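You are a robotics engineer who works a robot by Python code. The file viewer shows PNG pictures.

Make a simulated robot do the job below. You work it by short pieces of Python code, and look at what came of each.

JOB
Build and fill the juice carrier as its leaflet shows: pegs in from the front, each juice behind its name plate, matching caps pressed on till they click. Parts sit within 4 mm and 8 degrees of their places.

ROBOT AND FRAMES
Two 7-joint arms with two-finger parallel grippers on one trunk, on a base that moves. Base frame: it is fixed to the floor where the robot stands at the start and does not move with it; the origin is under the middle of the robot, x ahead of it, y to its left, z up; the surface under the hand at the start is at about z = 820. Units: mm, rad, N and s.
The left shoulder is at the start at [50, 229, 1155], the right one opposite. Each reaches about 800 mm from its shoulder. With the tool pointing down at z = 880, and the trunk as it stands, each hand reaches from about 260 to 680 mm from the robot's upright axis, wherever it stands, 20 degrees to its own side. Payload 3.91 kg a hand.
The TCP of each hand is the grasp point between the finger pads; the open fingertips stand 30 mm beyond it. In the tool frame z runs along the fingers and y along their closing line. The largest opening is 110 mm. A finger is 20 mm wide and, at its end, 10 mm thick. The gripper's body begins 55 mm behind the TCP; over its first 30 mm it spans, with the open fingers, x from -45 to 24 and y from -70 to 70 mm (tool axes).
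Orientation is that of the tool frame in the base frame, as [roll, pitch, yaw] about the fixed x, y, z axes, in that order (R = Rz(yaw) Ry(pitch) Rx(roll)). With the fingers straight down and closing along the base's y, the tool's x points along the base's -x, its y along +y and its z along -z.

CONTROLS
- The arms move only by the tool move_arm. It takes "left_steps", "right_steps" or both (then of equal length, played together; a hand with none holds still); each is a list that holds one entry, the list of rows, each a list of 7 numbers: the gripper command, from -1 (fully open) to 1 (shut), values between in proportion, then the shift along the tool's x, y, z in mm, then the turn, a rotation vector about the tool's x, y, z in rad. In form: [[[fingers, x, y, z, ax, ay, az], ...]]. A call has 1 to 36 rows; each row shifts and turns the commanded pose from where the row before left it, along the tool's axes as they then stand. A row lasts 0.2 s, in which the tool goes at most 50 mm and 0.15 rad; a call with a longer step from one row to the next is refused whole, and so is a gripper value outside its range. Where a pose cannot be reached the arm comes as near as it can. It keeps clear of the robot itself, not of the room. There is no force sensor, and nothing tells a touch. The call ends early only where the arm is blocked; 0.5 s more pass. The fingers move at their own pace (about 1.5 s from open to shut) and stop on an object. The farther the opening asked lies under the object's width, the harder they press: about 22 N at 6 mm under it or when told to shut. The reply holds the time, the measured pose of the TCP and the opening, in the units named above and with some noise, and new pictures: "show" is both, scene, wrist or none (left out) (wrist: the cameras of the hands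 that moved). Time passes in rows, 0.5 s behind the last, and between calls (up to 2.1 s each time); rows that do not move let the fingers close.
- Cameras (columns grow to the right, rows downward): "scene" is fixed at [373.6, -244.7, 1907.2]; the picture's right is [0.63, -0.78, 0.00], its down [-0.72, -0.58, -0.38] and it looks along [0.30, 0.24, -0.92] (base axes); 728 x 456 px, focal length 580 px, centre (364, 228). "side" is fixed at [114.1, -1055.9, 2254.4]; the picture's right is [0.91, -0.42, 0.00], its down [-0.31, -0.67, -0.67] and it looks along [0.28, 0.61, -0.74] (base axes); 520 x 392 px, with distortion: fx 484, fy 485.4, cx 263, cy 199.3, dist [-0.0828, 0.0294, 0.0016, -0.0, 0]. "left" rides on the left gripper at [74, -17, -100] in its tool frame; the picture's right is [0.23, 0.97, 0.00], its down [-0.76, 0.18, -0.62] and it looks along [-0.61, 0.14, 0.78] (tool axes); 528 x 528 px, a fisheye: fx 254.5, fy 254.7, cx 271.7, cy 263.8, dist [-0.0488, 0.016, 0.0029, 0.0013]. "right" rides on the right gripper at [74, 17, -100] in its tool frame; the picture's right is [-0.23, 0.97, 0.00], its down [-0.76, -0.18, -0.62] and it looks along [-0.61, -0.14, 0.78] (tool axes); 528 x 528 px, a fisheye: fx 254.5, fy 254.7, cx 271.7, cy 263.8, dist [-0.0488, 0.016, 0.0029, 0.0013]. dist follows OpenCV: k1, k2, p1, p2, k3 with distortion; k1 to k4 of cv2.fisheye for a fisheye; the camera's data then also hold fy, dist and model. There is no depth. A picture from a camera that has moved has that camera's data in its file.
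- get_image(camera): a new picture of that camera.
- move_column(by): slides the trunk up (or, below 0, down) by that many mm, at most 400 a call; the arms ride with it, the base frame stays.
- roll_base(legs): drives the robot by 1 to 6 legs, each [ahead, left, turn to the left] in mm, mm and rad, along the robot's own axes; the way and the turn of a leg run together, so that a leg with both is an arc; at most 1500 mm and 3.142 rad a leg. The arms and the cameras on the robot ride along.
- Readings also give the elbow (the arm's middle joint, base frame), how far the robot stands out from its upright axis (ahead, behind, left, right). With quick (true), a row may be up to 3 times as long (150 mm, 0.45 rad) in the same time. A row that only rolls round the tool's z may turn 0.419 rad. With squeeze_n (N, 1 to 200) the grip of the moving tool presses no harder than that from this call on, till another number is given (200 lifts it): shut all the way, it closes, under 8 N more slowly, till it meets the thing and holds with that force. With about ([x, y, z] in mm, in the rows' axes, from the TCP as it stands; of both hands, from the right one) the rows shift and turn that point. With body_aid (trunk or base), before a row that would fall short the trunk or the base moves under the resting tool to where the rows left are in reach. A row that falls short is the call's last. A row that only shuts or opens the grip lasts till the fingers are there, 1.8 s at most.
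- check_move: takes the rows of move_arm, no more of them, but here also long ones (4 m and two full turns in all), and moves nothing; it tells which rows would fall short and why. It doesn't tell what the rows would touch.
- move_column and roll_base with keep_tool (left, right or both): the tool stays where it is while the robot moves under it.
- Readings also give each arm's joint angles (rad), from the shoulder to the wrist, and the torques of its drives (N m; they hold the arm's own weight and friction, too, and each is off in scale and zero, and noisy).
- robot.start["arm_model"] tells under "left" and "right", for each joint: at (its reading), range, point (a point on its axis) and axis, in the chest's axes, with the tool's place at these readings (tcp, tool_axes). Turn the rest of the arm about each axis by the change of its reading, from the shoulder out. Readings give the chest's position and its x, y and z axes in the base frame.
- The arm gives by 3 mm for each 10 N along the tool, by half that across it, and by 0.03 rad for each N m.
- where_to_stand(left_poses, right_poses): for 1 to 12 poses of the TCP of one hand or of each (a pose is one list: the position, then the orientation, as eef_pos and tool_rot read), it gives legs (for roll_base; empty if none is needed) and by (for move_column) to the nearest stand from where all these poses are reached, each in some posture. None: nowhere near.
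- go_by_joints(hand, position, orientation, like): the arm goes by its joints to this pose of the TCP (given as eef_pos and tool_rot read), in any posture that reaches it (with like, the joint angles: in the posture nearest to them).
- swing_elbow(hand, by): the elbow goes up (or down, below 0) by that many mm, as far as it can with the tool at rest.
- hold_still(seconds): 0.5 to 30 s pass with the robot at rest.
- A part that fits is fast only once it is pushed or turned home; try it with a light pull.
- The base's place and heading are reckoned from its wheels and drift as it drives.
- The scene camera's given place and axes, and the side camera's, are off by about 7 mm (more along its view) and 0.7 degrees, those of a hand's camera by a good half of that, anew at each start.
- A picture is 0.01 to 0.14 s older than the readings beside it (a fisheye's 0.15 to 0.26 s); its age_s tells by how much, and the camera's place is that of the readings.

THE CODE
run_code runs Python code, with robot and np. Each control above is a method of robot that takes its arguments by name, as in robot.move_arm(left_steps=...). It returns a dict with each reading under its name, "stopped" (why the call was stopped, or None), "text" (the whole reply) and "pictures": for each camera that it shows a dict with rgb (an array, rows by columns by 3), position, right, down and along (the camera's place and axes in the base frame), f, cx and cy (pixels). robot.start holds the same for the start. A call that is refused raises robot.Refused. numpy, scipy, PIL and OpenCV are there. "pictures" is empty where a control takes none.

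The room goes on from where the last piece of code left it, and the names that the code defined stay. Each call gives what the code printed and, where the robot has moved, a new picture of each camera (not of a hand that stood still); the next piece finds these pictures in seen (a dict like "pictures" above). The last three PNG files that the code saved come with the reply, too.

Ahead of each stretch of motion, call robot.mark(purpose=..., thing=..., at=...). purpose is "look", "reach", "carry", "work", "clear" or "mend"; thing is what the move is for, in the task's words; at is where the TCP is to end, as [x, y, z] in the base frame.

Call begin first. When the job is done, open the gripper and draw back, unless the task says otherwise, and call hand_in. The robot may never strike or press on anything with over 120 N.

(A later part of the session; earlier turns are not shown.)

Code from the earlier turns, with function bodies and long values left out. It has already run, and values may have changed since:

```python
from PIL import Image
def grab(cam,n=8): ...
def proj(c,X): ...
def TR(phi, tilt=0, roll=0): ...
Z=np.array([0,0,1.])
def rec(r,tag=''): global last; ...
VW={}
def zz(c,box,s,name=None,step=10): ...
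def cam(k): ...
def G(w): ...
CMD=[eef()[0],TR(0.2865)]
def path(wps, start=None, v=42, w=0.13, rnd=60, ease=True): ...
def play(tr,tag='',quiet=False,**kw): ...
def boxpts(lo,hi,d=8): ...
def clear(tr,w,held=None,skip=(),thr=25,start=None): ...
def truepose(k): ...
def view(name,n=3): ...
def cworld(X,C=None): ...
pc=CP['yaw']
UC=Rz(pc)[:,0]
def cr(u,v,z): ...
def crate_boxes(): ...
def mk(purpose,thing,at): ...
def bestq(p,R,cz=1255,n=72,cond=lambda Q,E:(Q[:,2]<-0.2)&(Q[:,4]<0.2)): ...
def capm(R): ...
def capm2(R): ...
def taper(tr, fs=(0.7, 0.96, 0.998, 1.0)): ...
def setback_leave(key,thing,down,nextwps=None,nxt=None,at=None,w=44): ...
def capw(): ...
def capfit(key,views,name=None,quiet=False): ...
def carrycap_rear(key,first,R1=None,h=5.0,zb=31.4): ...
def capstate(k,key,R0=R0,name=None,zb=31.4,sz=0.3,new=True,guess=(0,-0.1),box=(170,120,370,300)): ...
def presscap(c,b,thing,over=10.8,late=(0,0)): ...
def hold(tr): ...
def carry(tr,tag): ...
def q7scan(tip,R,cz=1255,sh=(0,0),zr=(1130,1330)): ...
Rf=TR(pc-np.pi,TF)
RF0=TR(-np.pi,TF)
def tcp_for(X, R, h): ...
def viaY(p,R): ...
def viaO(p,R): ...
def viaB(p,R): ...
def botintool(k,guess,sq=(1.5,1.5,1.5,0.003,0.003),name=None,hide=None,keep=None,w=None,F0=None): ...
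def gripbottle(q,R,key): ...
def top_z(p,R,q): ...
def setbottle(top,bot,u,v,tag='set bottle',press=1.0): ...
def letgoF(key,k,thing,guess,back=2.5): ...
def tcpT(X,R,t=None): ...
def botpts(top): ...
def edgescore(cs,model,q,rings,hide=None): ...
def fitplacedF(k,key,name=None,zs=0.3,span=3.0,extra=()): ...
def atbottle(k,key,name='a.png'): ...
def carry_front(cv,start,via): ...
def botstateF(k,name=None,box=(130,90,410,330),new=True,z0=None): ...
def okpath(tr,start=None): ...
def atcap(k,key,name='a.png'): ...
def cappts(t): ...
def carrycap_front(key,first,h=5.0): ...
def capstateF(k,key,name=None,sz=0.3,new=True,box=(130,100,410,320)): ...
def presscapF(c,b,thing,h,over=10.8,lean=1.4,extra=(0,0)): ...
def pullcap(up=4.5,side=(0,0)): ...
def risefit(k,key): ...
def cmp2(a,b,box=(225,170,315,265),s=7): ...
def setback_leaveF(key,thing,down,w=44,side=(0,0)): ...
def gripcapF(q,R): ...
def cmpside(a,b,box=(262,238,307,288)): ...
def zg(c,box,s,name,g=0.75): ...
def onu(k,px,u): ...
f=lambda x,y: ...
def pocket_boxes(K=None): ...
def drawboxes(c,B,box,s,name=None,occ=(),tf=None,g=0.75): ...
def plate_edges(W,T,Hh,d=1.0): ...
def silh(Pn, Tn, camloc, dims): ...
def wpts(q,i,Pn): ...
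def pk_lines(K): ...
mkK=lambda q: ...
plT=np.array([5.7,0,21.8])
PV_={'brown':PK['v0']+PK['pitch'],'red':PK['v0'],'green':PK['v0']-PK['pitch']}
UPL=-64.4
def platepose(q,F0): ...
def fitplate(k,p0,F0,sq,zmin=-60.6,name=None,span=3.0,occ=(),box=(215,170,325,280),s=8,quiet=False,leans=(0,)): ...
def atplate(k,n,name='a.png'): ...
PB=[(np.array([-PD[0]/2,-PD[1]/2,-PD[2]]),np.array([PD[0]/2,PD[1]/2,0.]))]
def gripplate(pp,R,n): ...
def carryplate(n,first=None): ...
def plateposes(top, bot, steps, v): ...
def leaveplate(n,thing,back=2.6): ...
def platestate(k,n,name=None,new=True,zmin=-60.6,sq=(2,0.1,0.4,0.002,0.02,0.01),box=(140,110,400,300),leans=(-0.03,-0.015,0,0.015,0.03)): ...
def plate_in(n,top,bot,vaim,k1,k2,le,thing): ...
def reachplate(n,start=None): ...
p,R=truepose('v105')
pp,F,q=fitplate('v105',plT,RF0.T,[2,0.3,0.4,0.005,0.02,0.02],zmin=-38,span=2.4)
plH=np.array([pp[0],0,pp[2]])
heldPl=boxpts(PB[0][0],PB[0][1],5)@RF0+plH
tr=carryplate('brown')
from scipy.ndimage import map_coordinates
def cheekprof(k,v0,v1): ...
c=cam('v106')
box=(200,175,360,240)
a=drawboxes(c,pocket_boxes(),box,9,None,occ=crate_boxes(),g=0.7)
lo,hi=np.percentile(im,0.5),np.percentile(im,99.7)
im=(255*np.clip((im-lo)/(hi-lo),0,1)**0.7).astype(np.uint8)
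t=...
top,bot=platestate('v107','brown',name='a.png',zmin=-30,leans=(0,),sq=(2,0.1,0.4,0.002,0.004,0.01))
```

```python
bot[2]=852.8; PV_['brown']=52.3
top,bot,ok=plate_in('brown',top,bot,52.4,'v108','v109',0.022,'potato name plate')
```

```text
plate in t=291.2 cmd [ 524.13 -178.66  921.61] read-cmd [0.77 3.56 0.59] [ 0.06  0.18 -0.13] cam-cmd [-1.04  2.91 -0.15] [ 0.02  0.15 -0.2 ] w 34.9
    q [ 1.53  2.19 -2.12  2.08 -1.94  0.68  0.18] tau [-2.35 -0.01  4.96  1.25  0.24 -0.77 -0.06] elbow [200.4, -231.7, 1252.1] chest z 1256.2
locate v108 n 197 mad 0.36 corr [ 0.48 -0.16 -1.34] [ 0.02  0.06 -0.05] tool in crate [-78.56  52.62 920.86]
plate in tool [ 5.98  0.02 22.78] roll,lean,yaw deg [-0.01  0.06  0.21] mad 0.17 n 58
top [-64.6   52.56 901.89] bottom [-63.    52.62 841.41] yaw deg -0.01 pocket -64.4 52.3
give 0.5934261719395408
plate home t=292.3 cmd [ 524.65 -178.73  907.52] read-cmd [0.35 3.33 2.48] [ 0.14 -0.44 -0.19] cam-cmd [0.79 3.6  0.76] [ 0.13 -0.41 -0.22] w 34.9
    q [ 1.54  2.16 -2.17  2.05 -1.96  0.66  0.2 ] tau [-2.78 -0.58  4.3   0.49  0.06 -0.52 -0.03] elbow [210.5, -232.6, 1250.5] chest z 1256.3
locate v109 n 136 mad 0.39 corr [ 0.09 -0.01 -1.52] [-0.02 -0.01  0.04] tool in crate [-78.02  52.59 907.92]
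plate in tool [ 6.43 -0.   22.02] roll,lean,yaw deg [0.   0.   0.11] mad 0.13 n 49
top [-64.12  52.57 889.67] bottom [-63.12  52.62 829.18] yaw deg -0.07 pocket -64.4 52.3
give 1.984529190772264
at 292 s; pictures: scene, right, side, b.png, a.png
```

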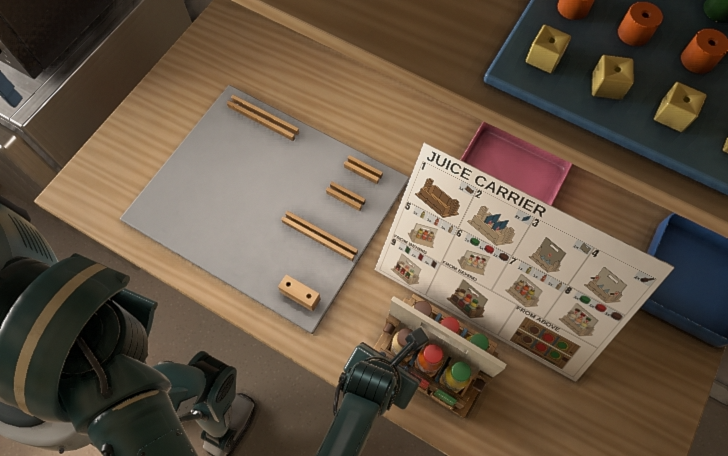

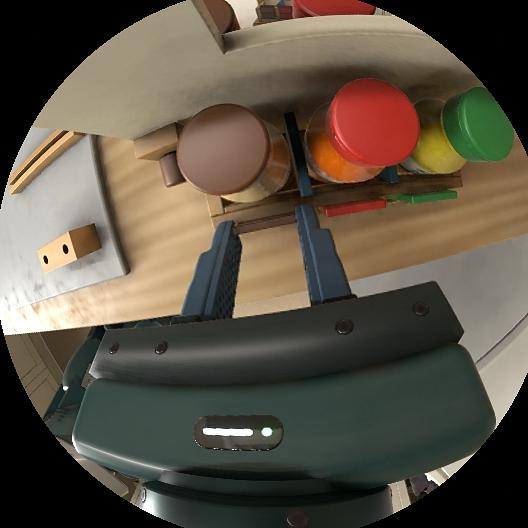

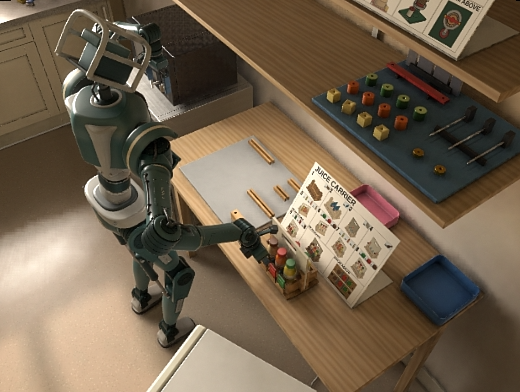

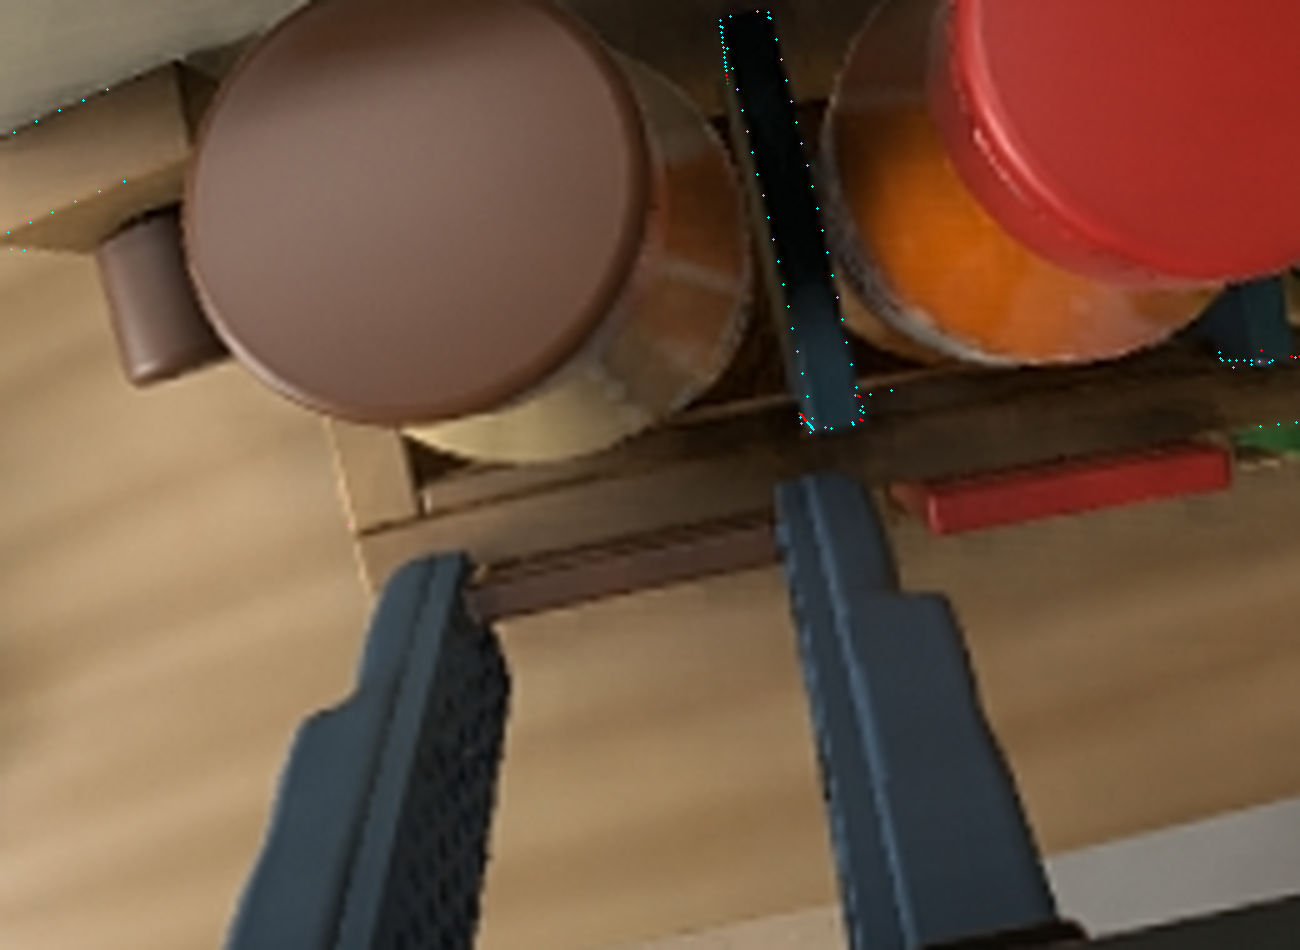

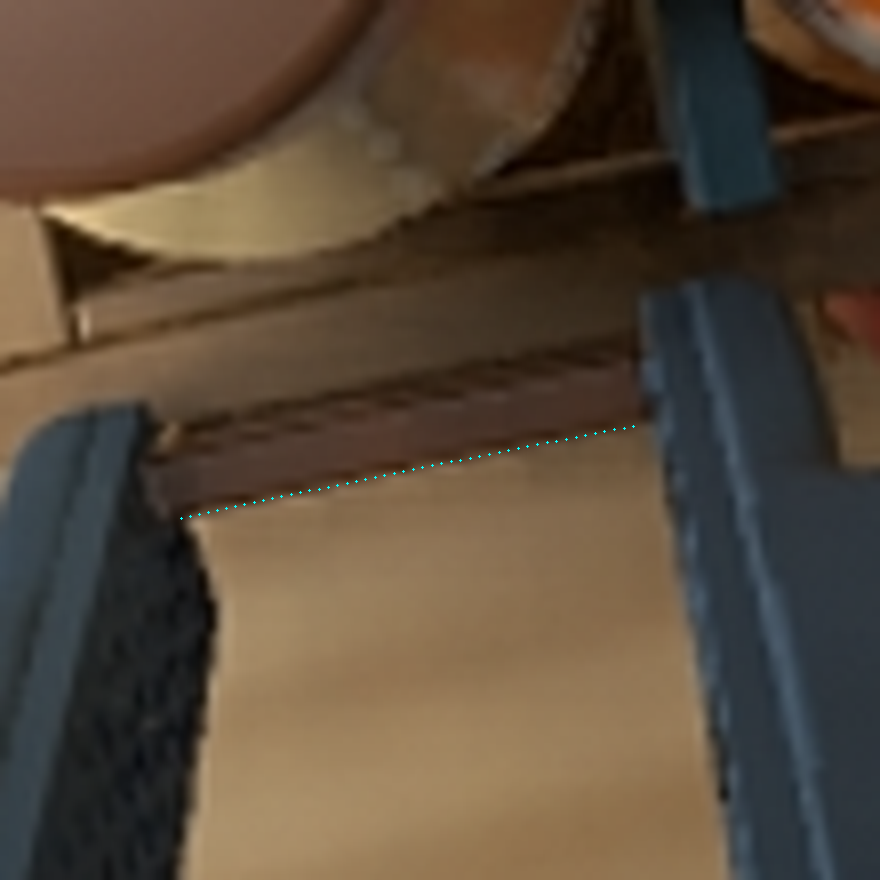

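```python
st=(CMD[0]+27.6*Z-5.4*UC,CMD[1]); Re=TR(pc-np.pi-0.15,-0.2)
def backoff(start=None):
    return taper(path([(cr(-112,35,975),Rf,G(70)),(cr(-150,-120,1030),Re,-1.0)],start=start,rnd=50,v=42),(0.75,0.97,1.0))
tr=backoff(st); clear(tr,70,thr=40,start=st); clear(tr[3:],110,thr=40,start=tr[2][:2]); print(bestq(*tr[-1][:2]))
if okpath(tr,st):
    leaveplate('brown','potato name plate',back=1.6)
    mk('clear','juice carrier',cr(-150,-120,1030)); play(backoff(),'draw back')
    view('v110',6); SF=grab('scene',10)[0]; SDF=grab('side',10)[0]
    zz(SF,(360,280,520,430),8,'a.png'); zz(SDF,(245,205,335,310),10,'b.png'); zg(VW['v110'],(60,40,330,280),5,'c.png',g=0.8)
```

```text
rows 9 near: {'fing/postL': (39.9, 0), 'fing/divs': (34.2, 0), 'fing/Fo': (20.8, 0), 'fing/Fb': (29.4, 0), 'fing/in_red': (26.6, 0)}
rows 6 near: {}
(np.float64(0.30851525916195), array([ 0.6 ,  2.26, -1.57,  1.61, -0.66,  0.69, -0.75]), array([ 259.75, -201.82, 1404.82]))
check: every row is in reach
draw back t=295.8 cmd [ 474.59 -356.01 1030.  ] read-cmd [-0.39  2.31  0.1 ] [0.15 0.05 0.04] cam-cmd [-1.47  2.97  0.44] [ 0.13 -0.01  0.16] w 110.1
    q [ 1.39  2.29 -1.67  1.62 -1.38  1.15 -0.41] tau [-4.93  1.68  5.66 -0.76  0.23 -0.28  0.  ] elbow [177.2, -223.4, 1288.0] chest z 1254.4
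at 296 s; pictures: scene, right, side, a.png, b.png, c.png
```

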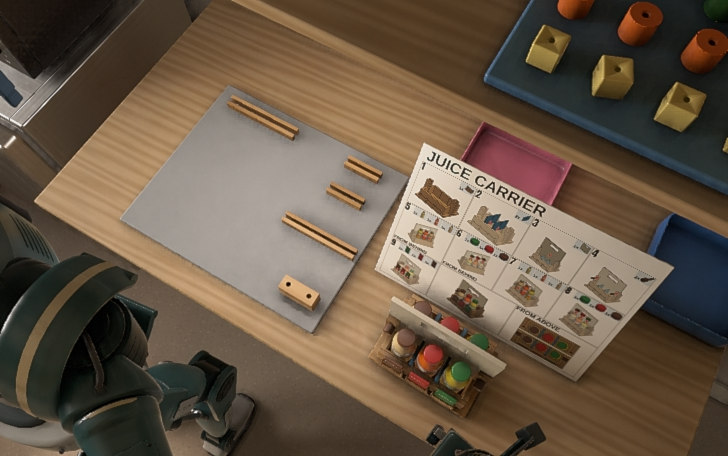

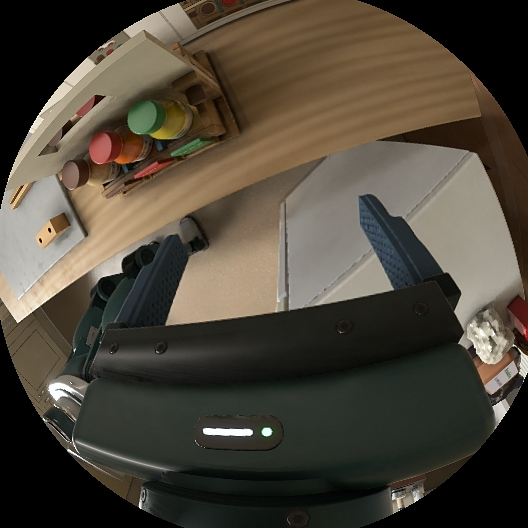

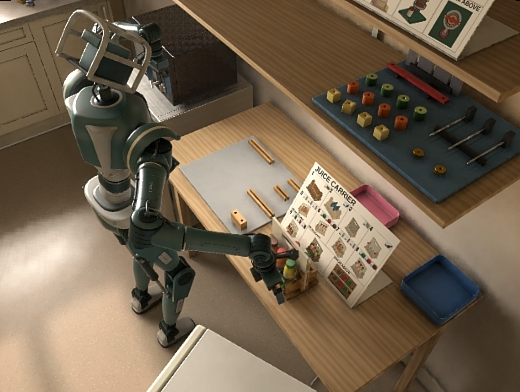

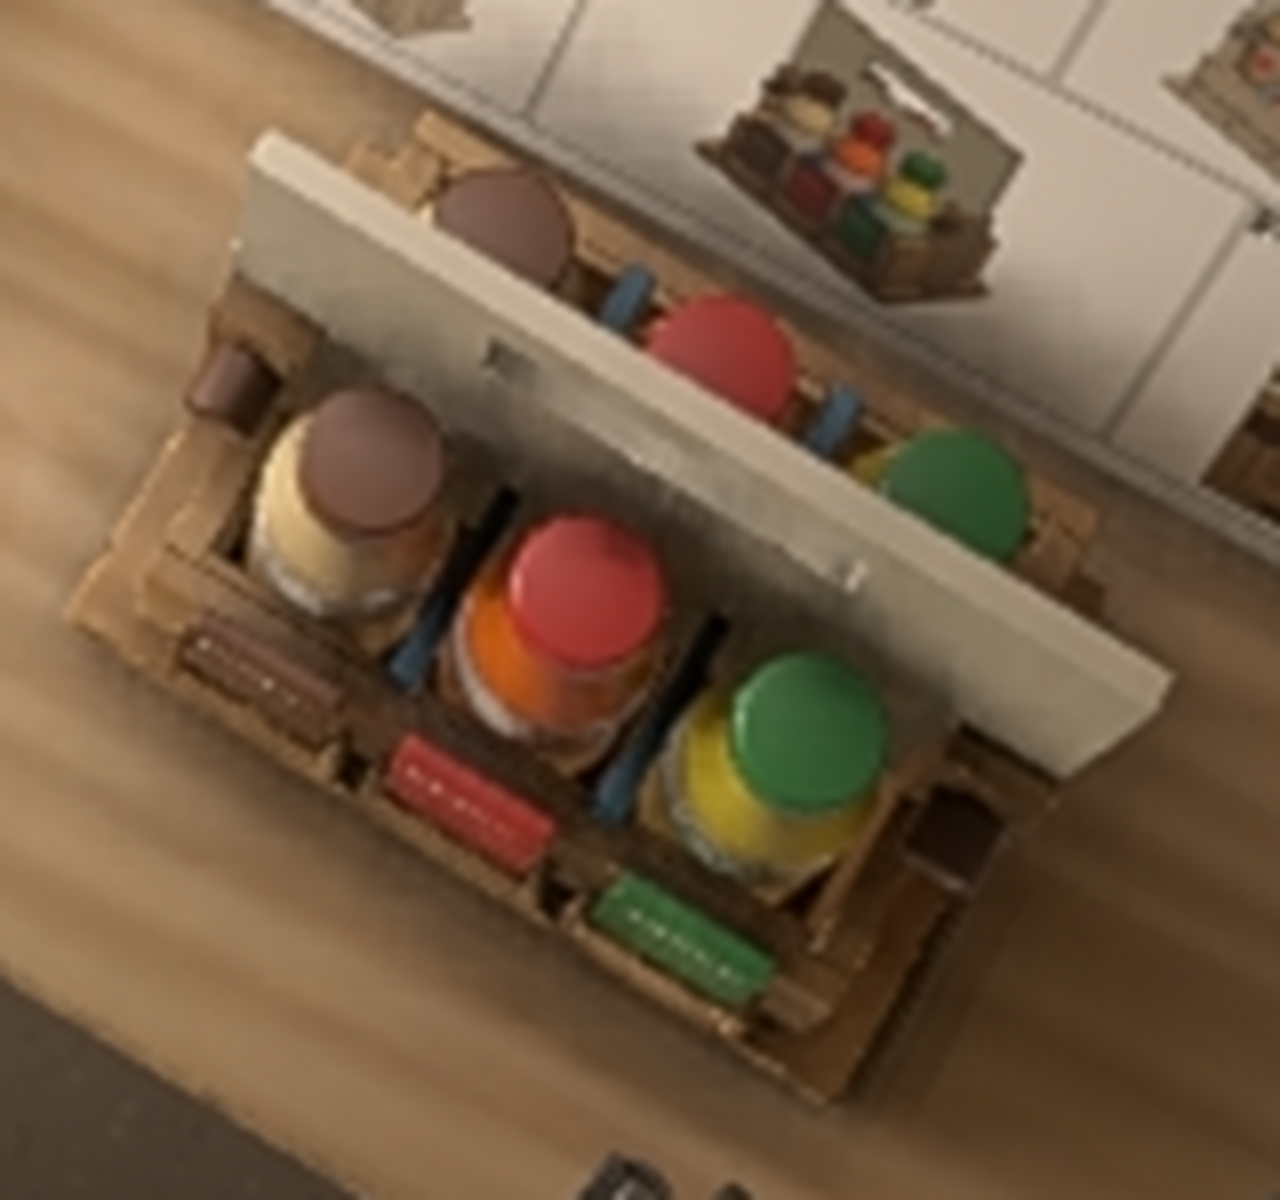

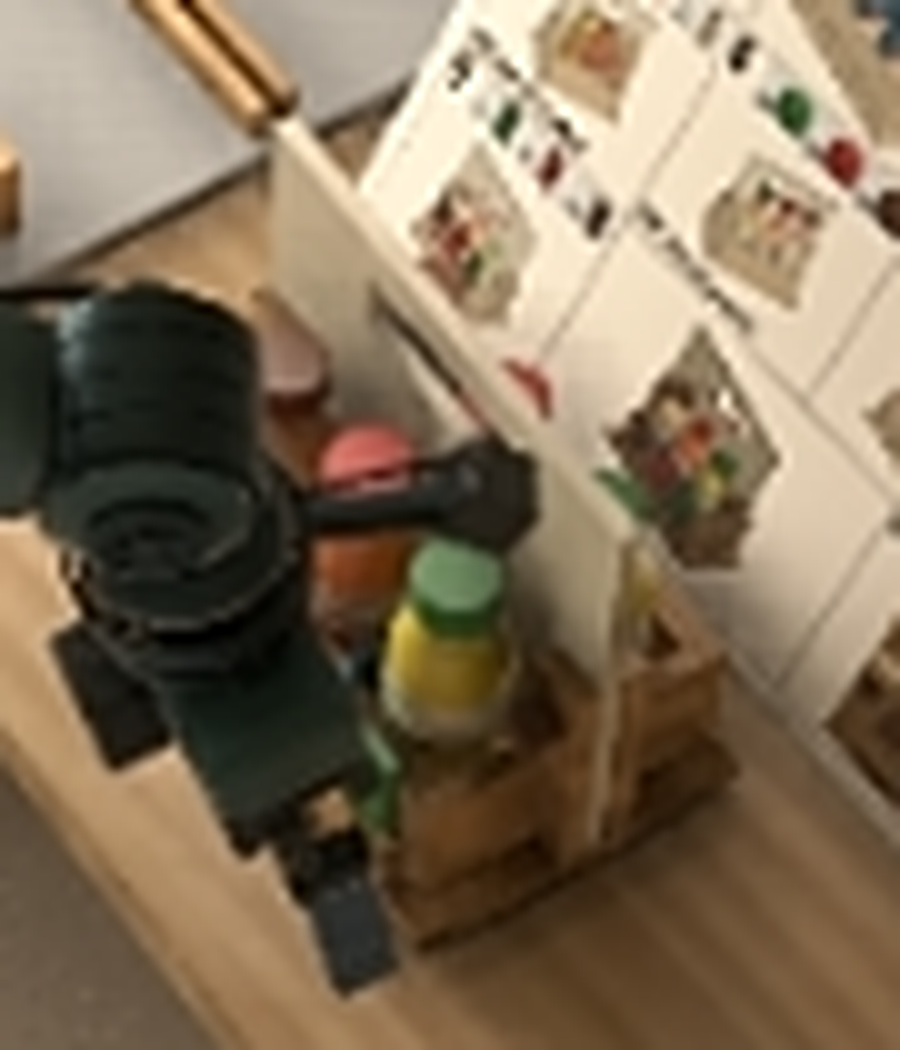

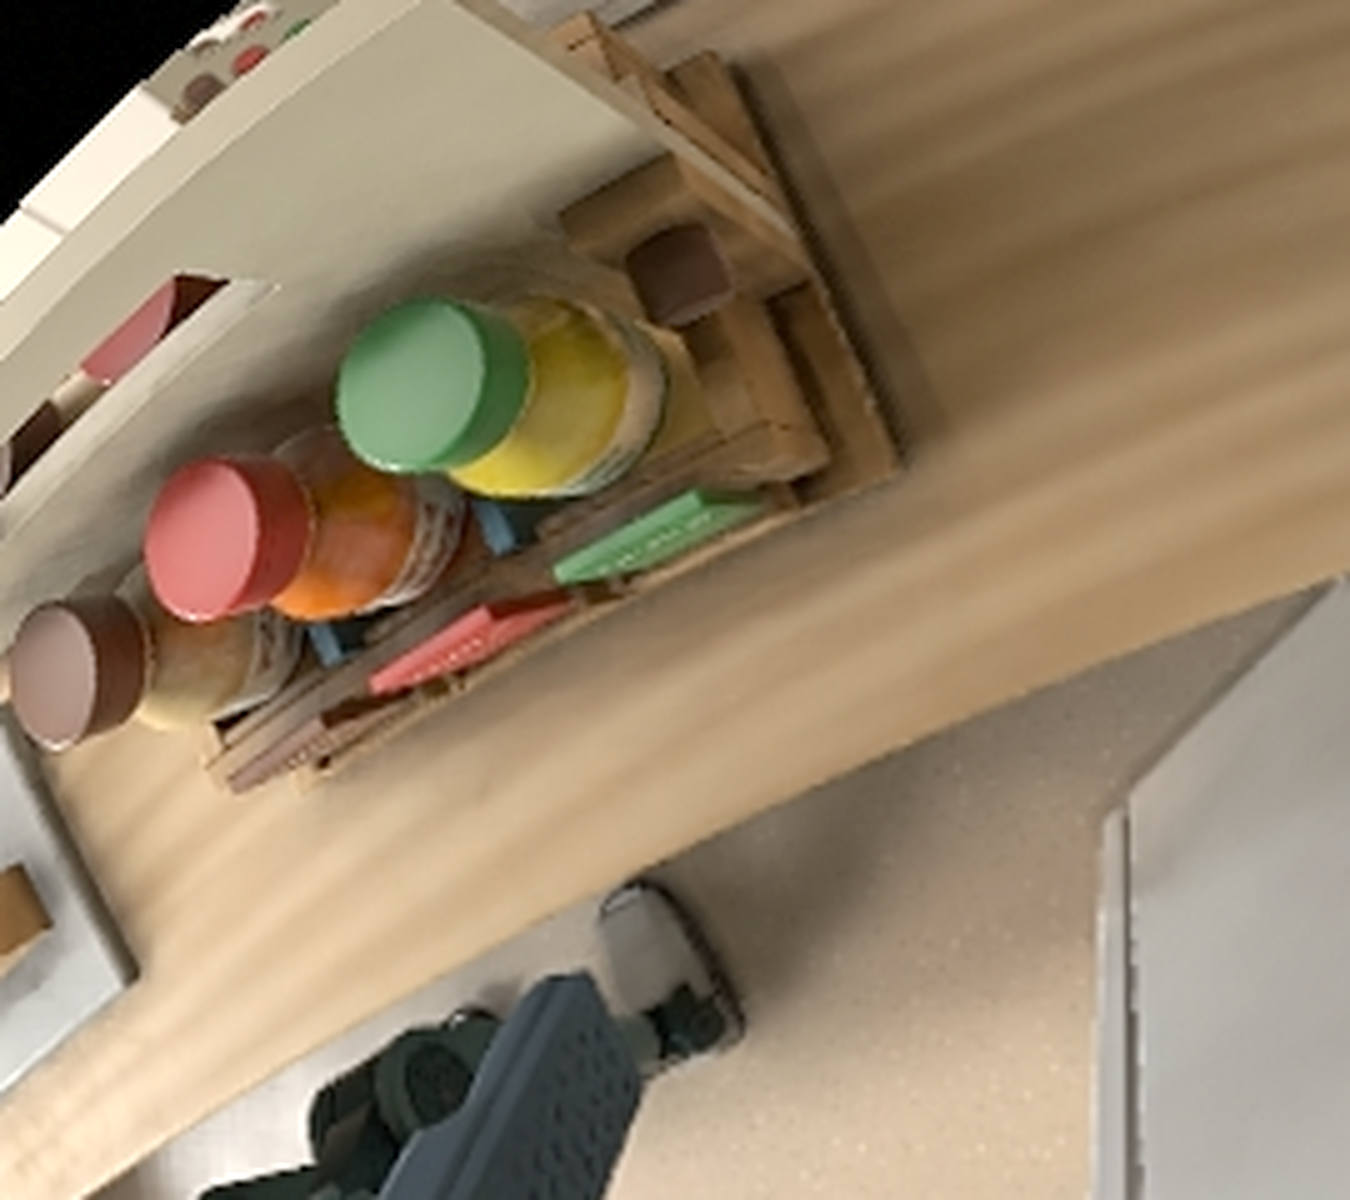

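Request:
hand_in()

```text
Handed in.
```

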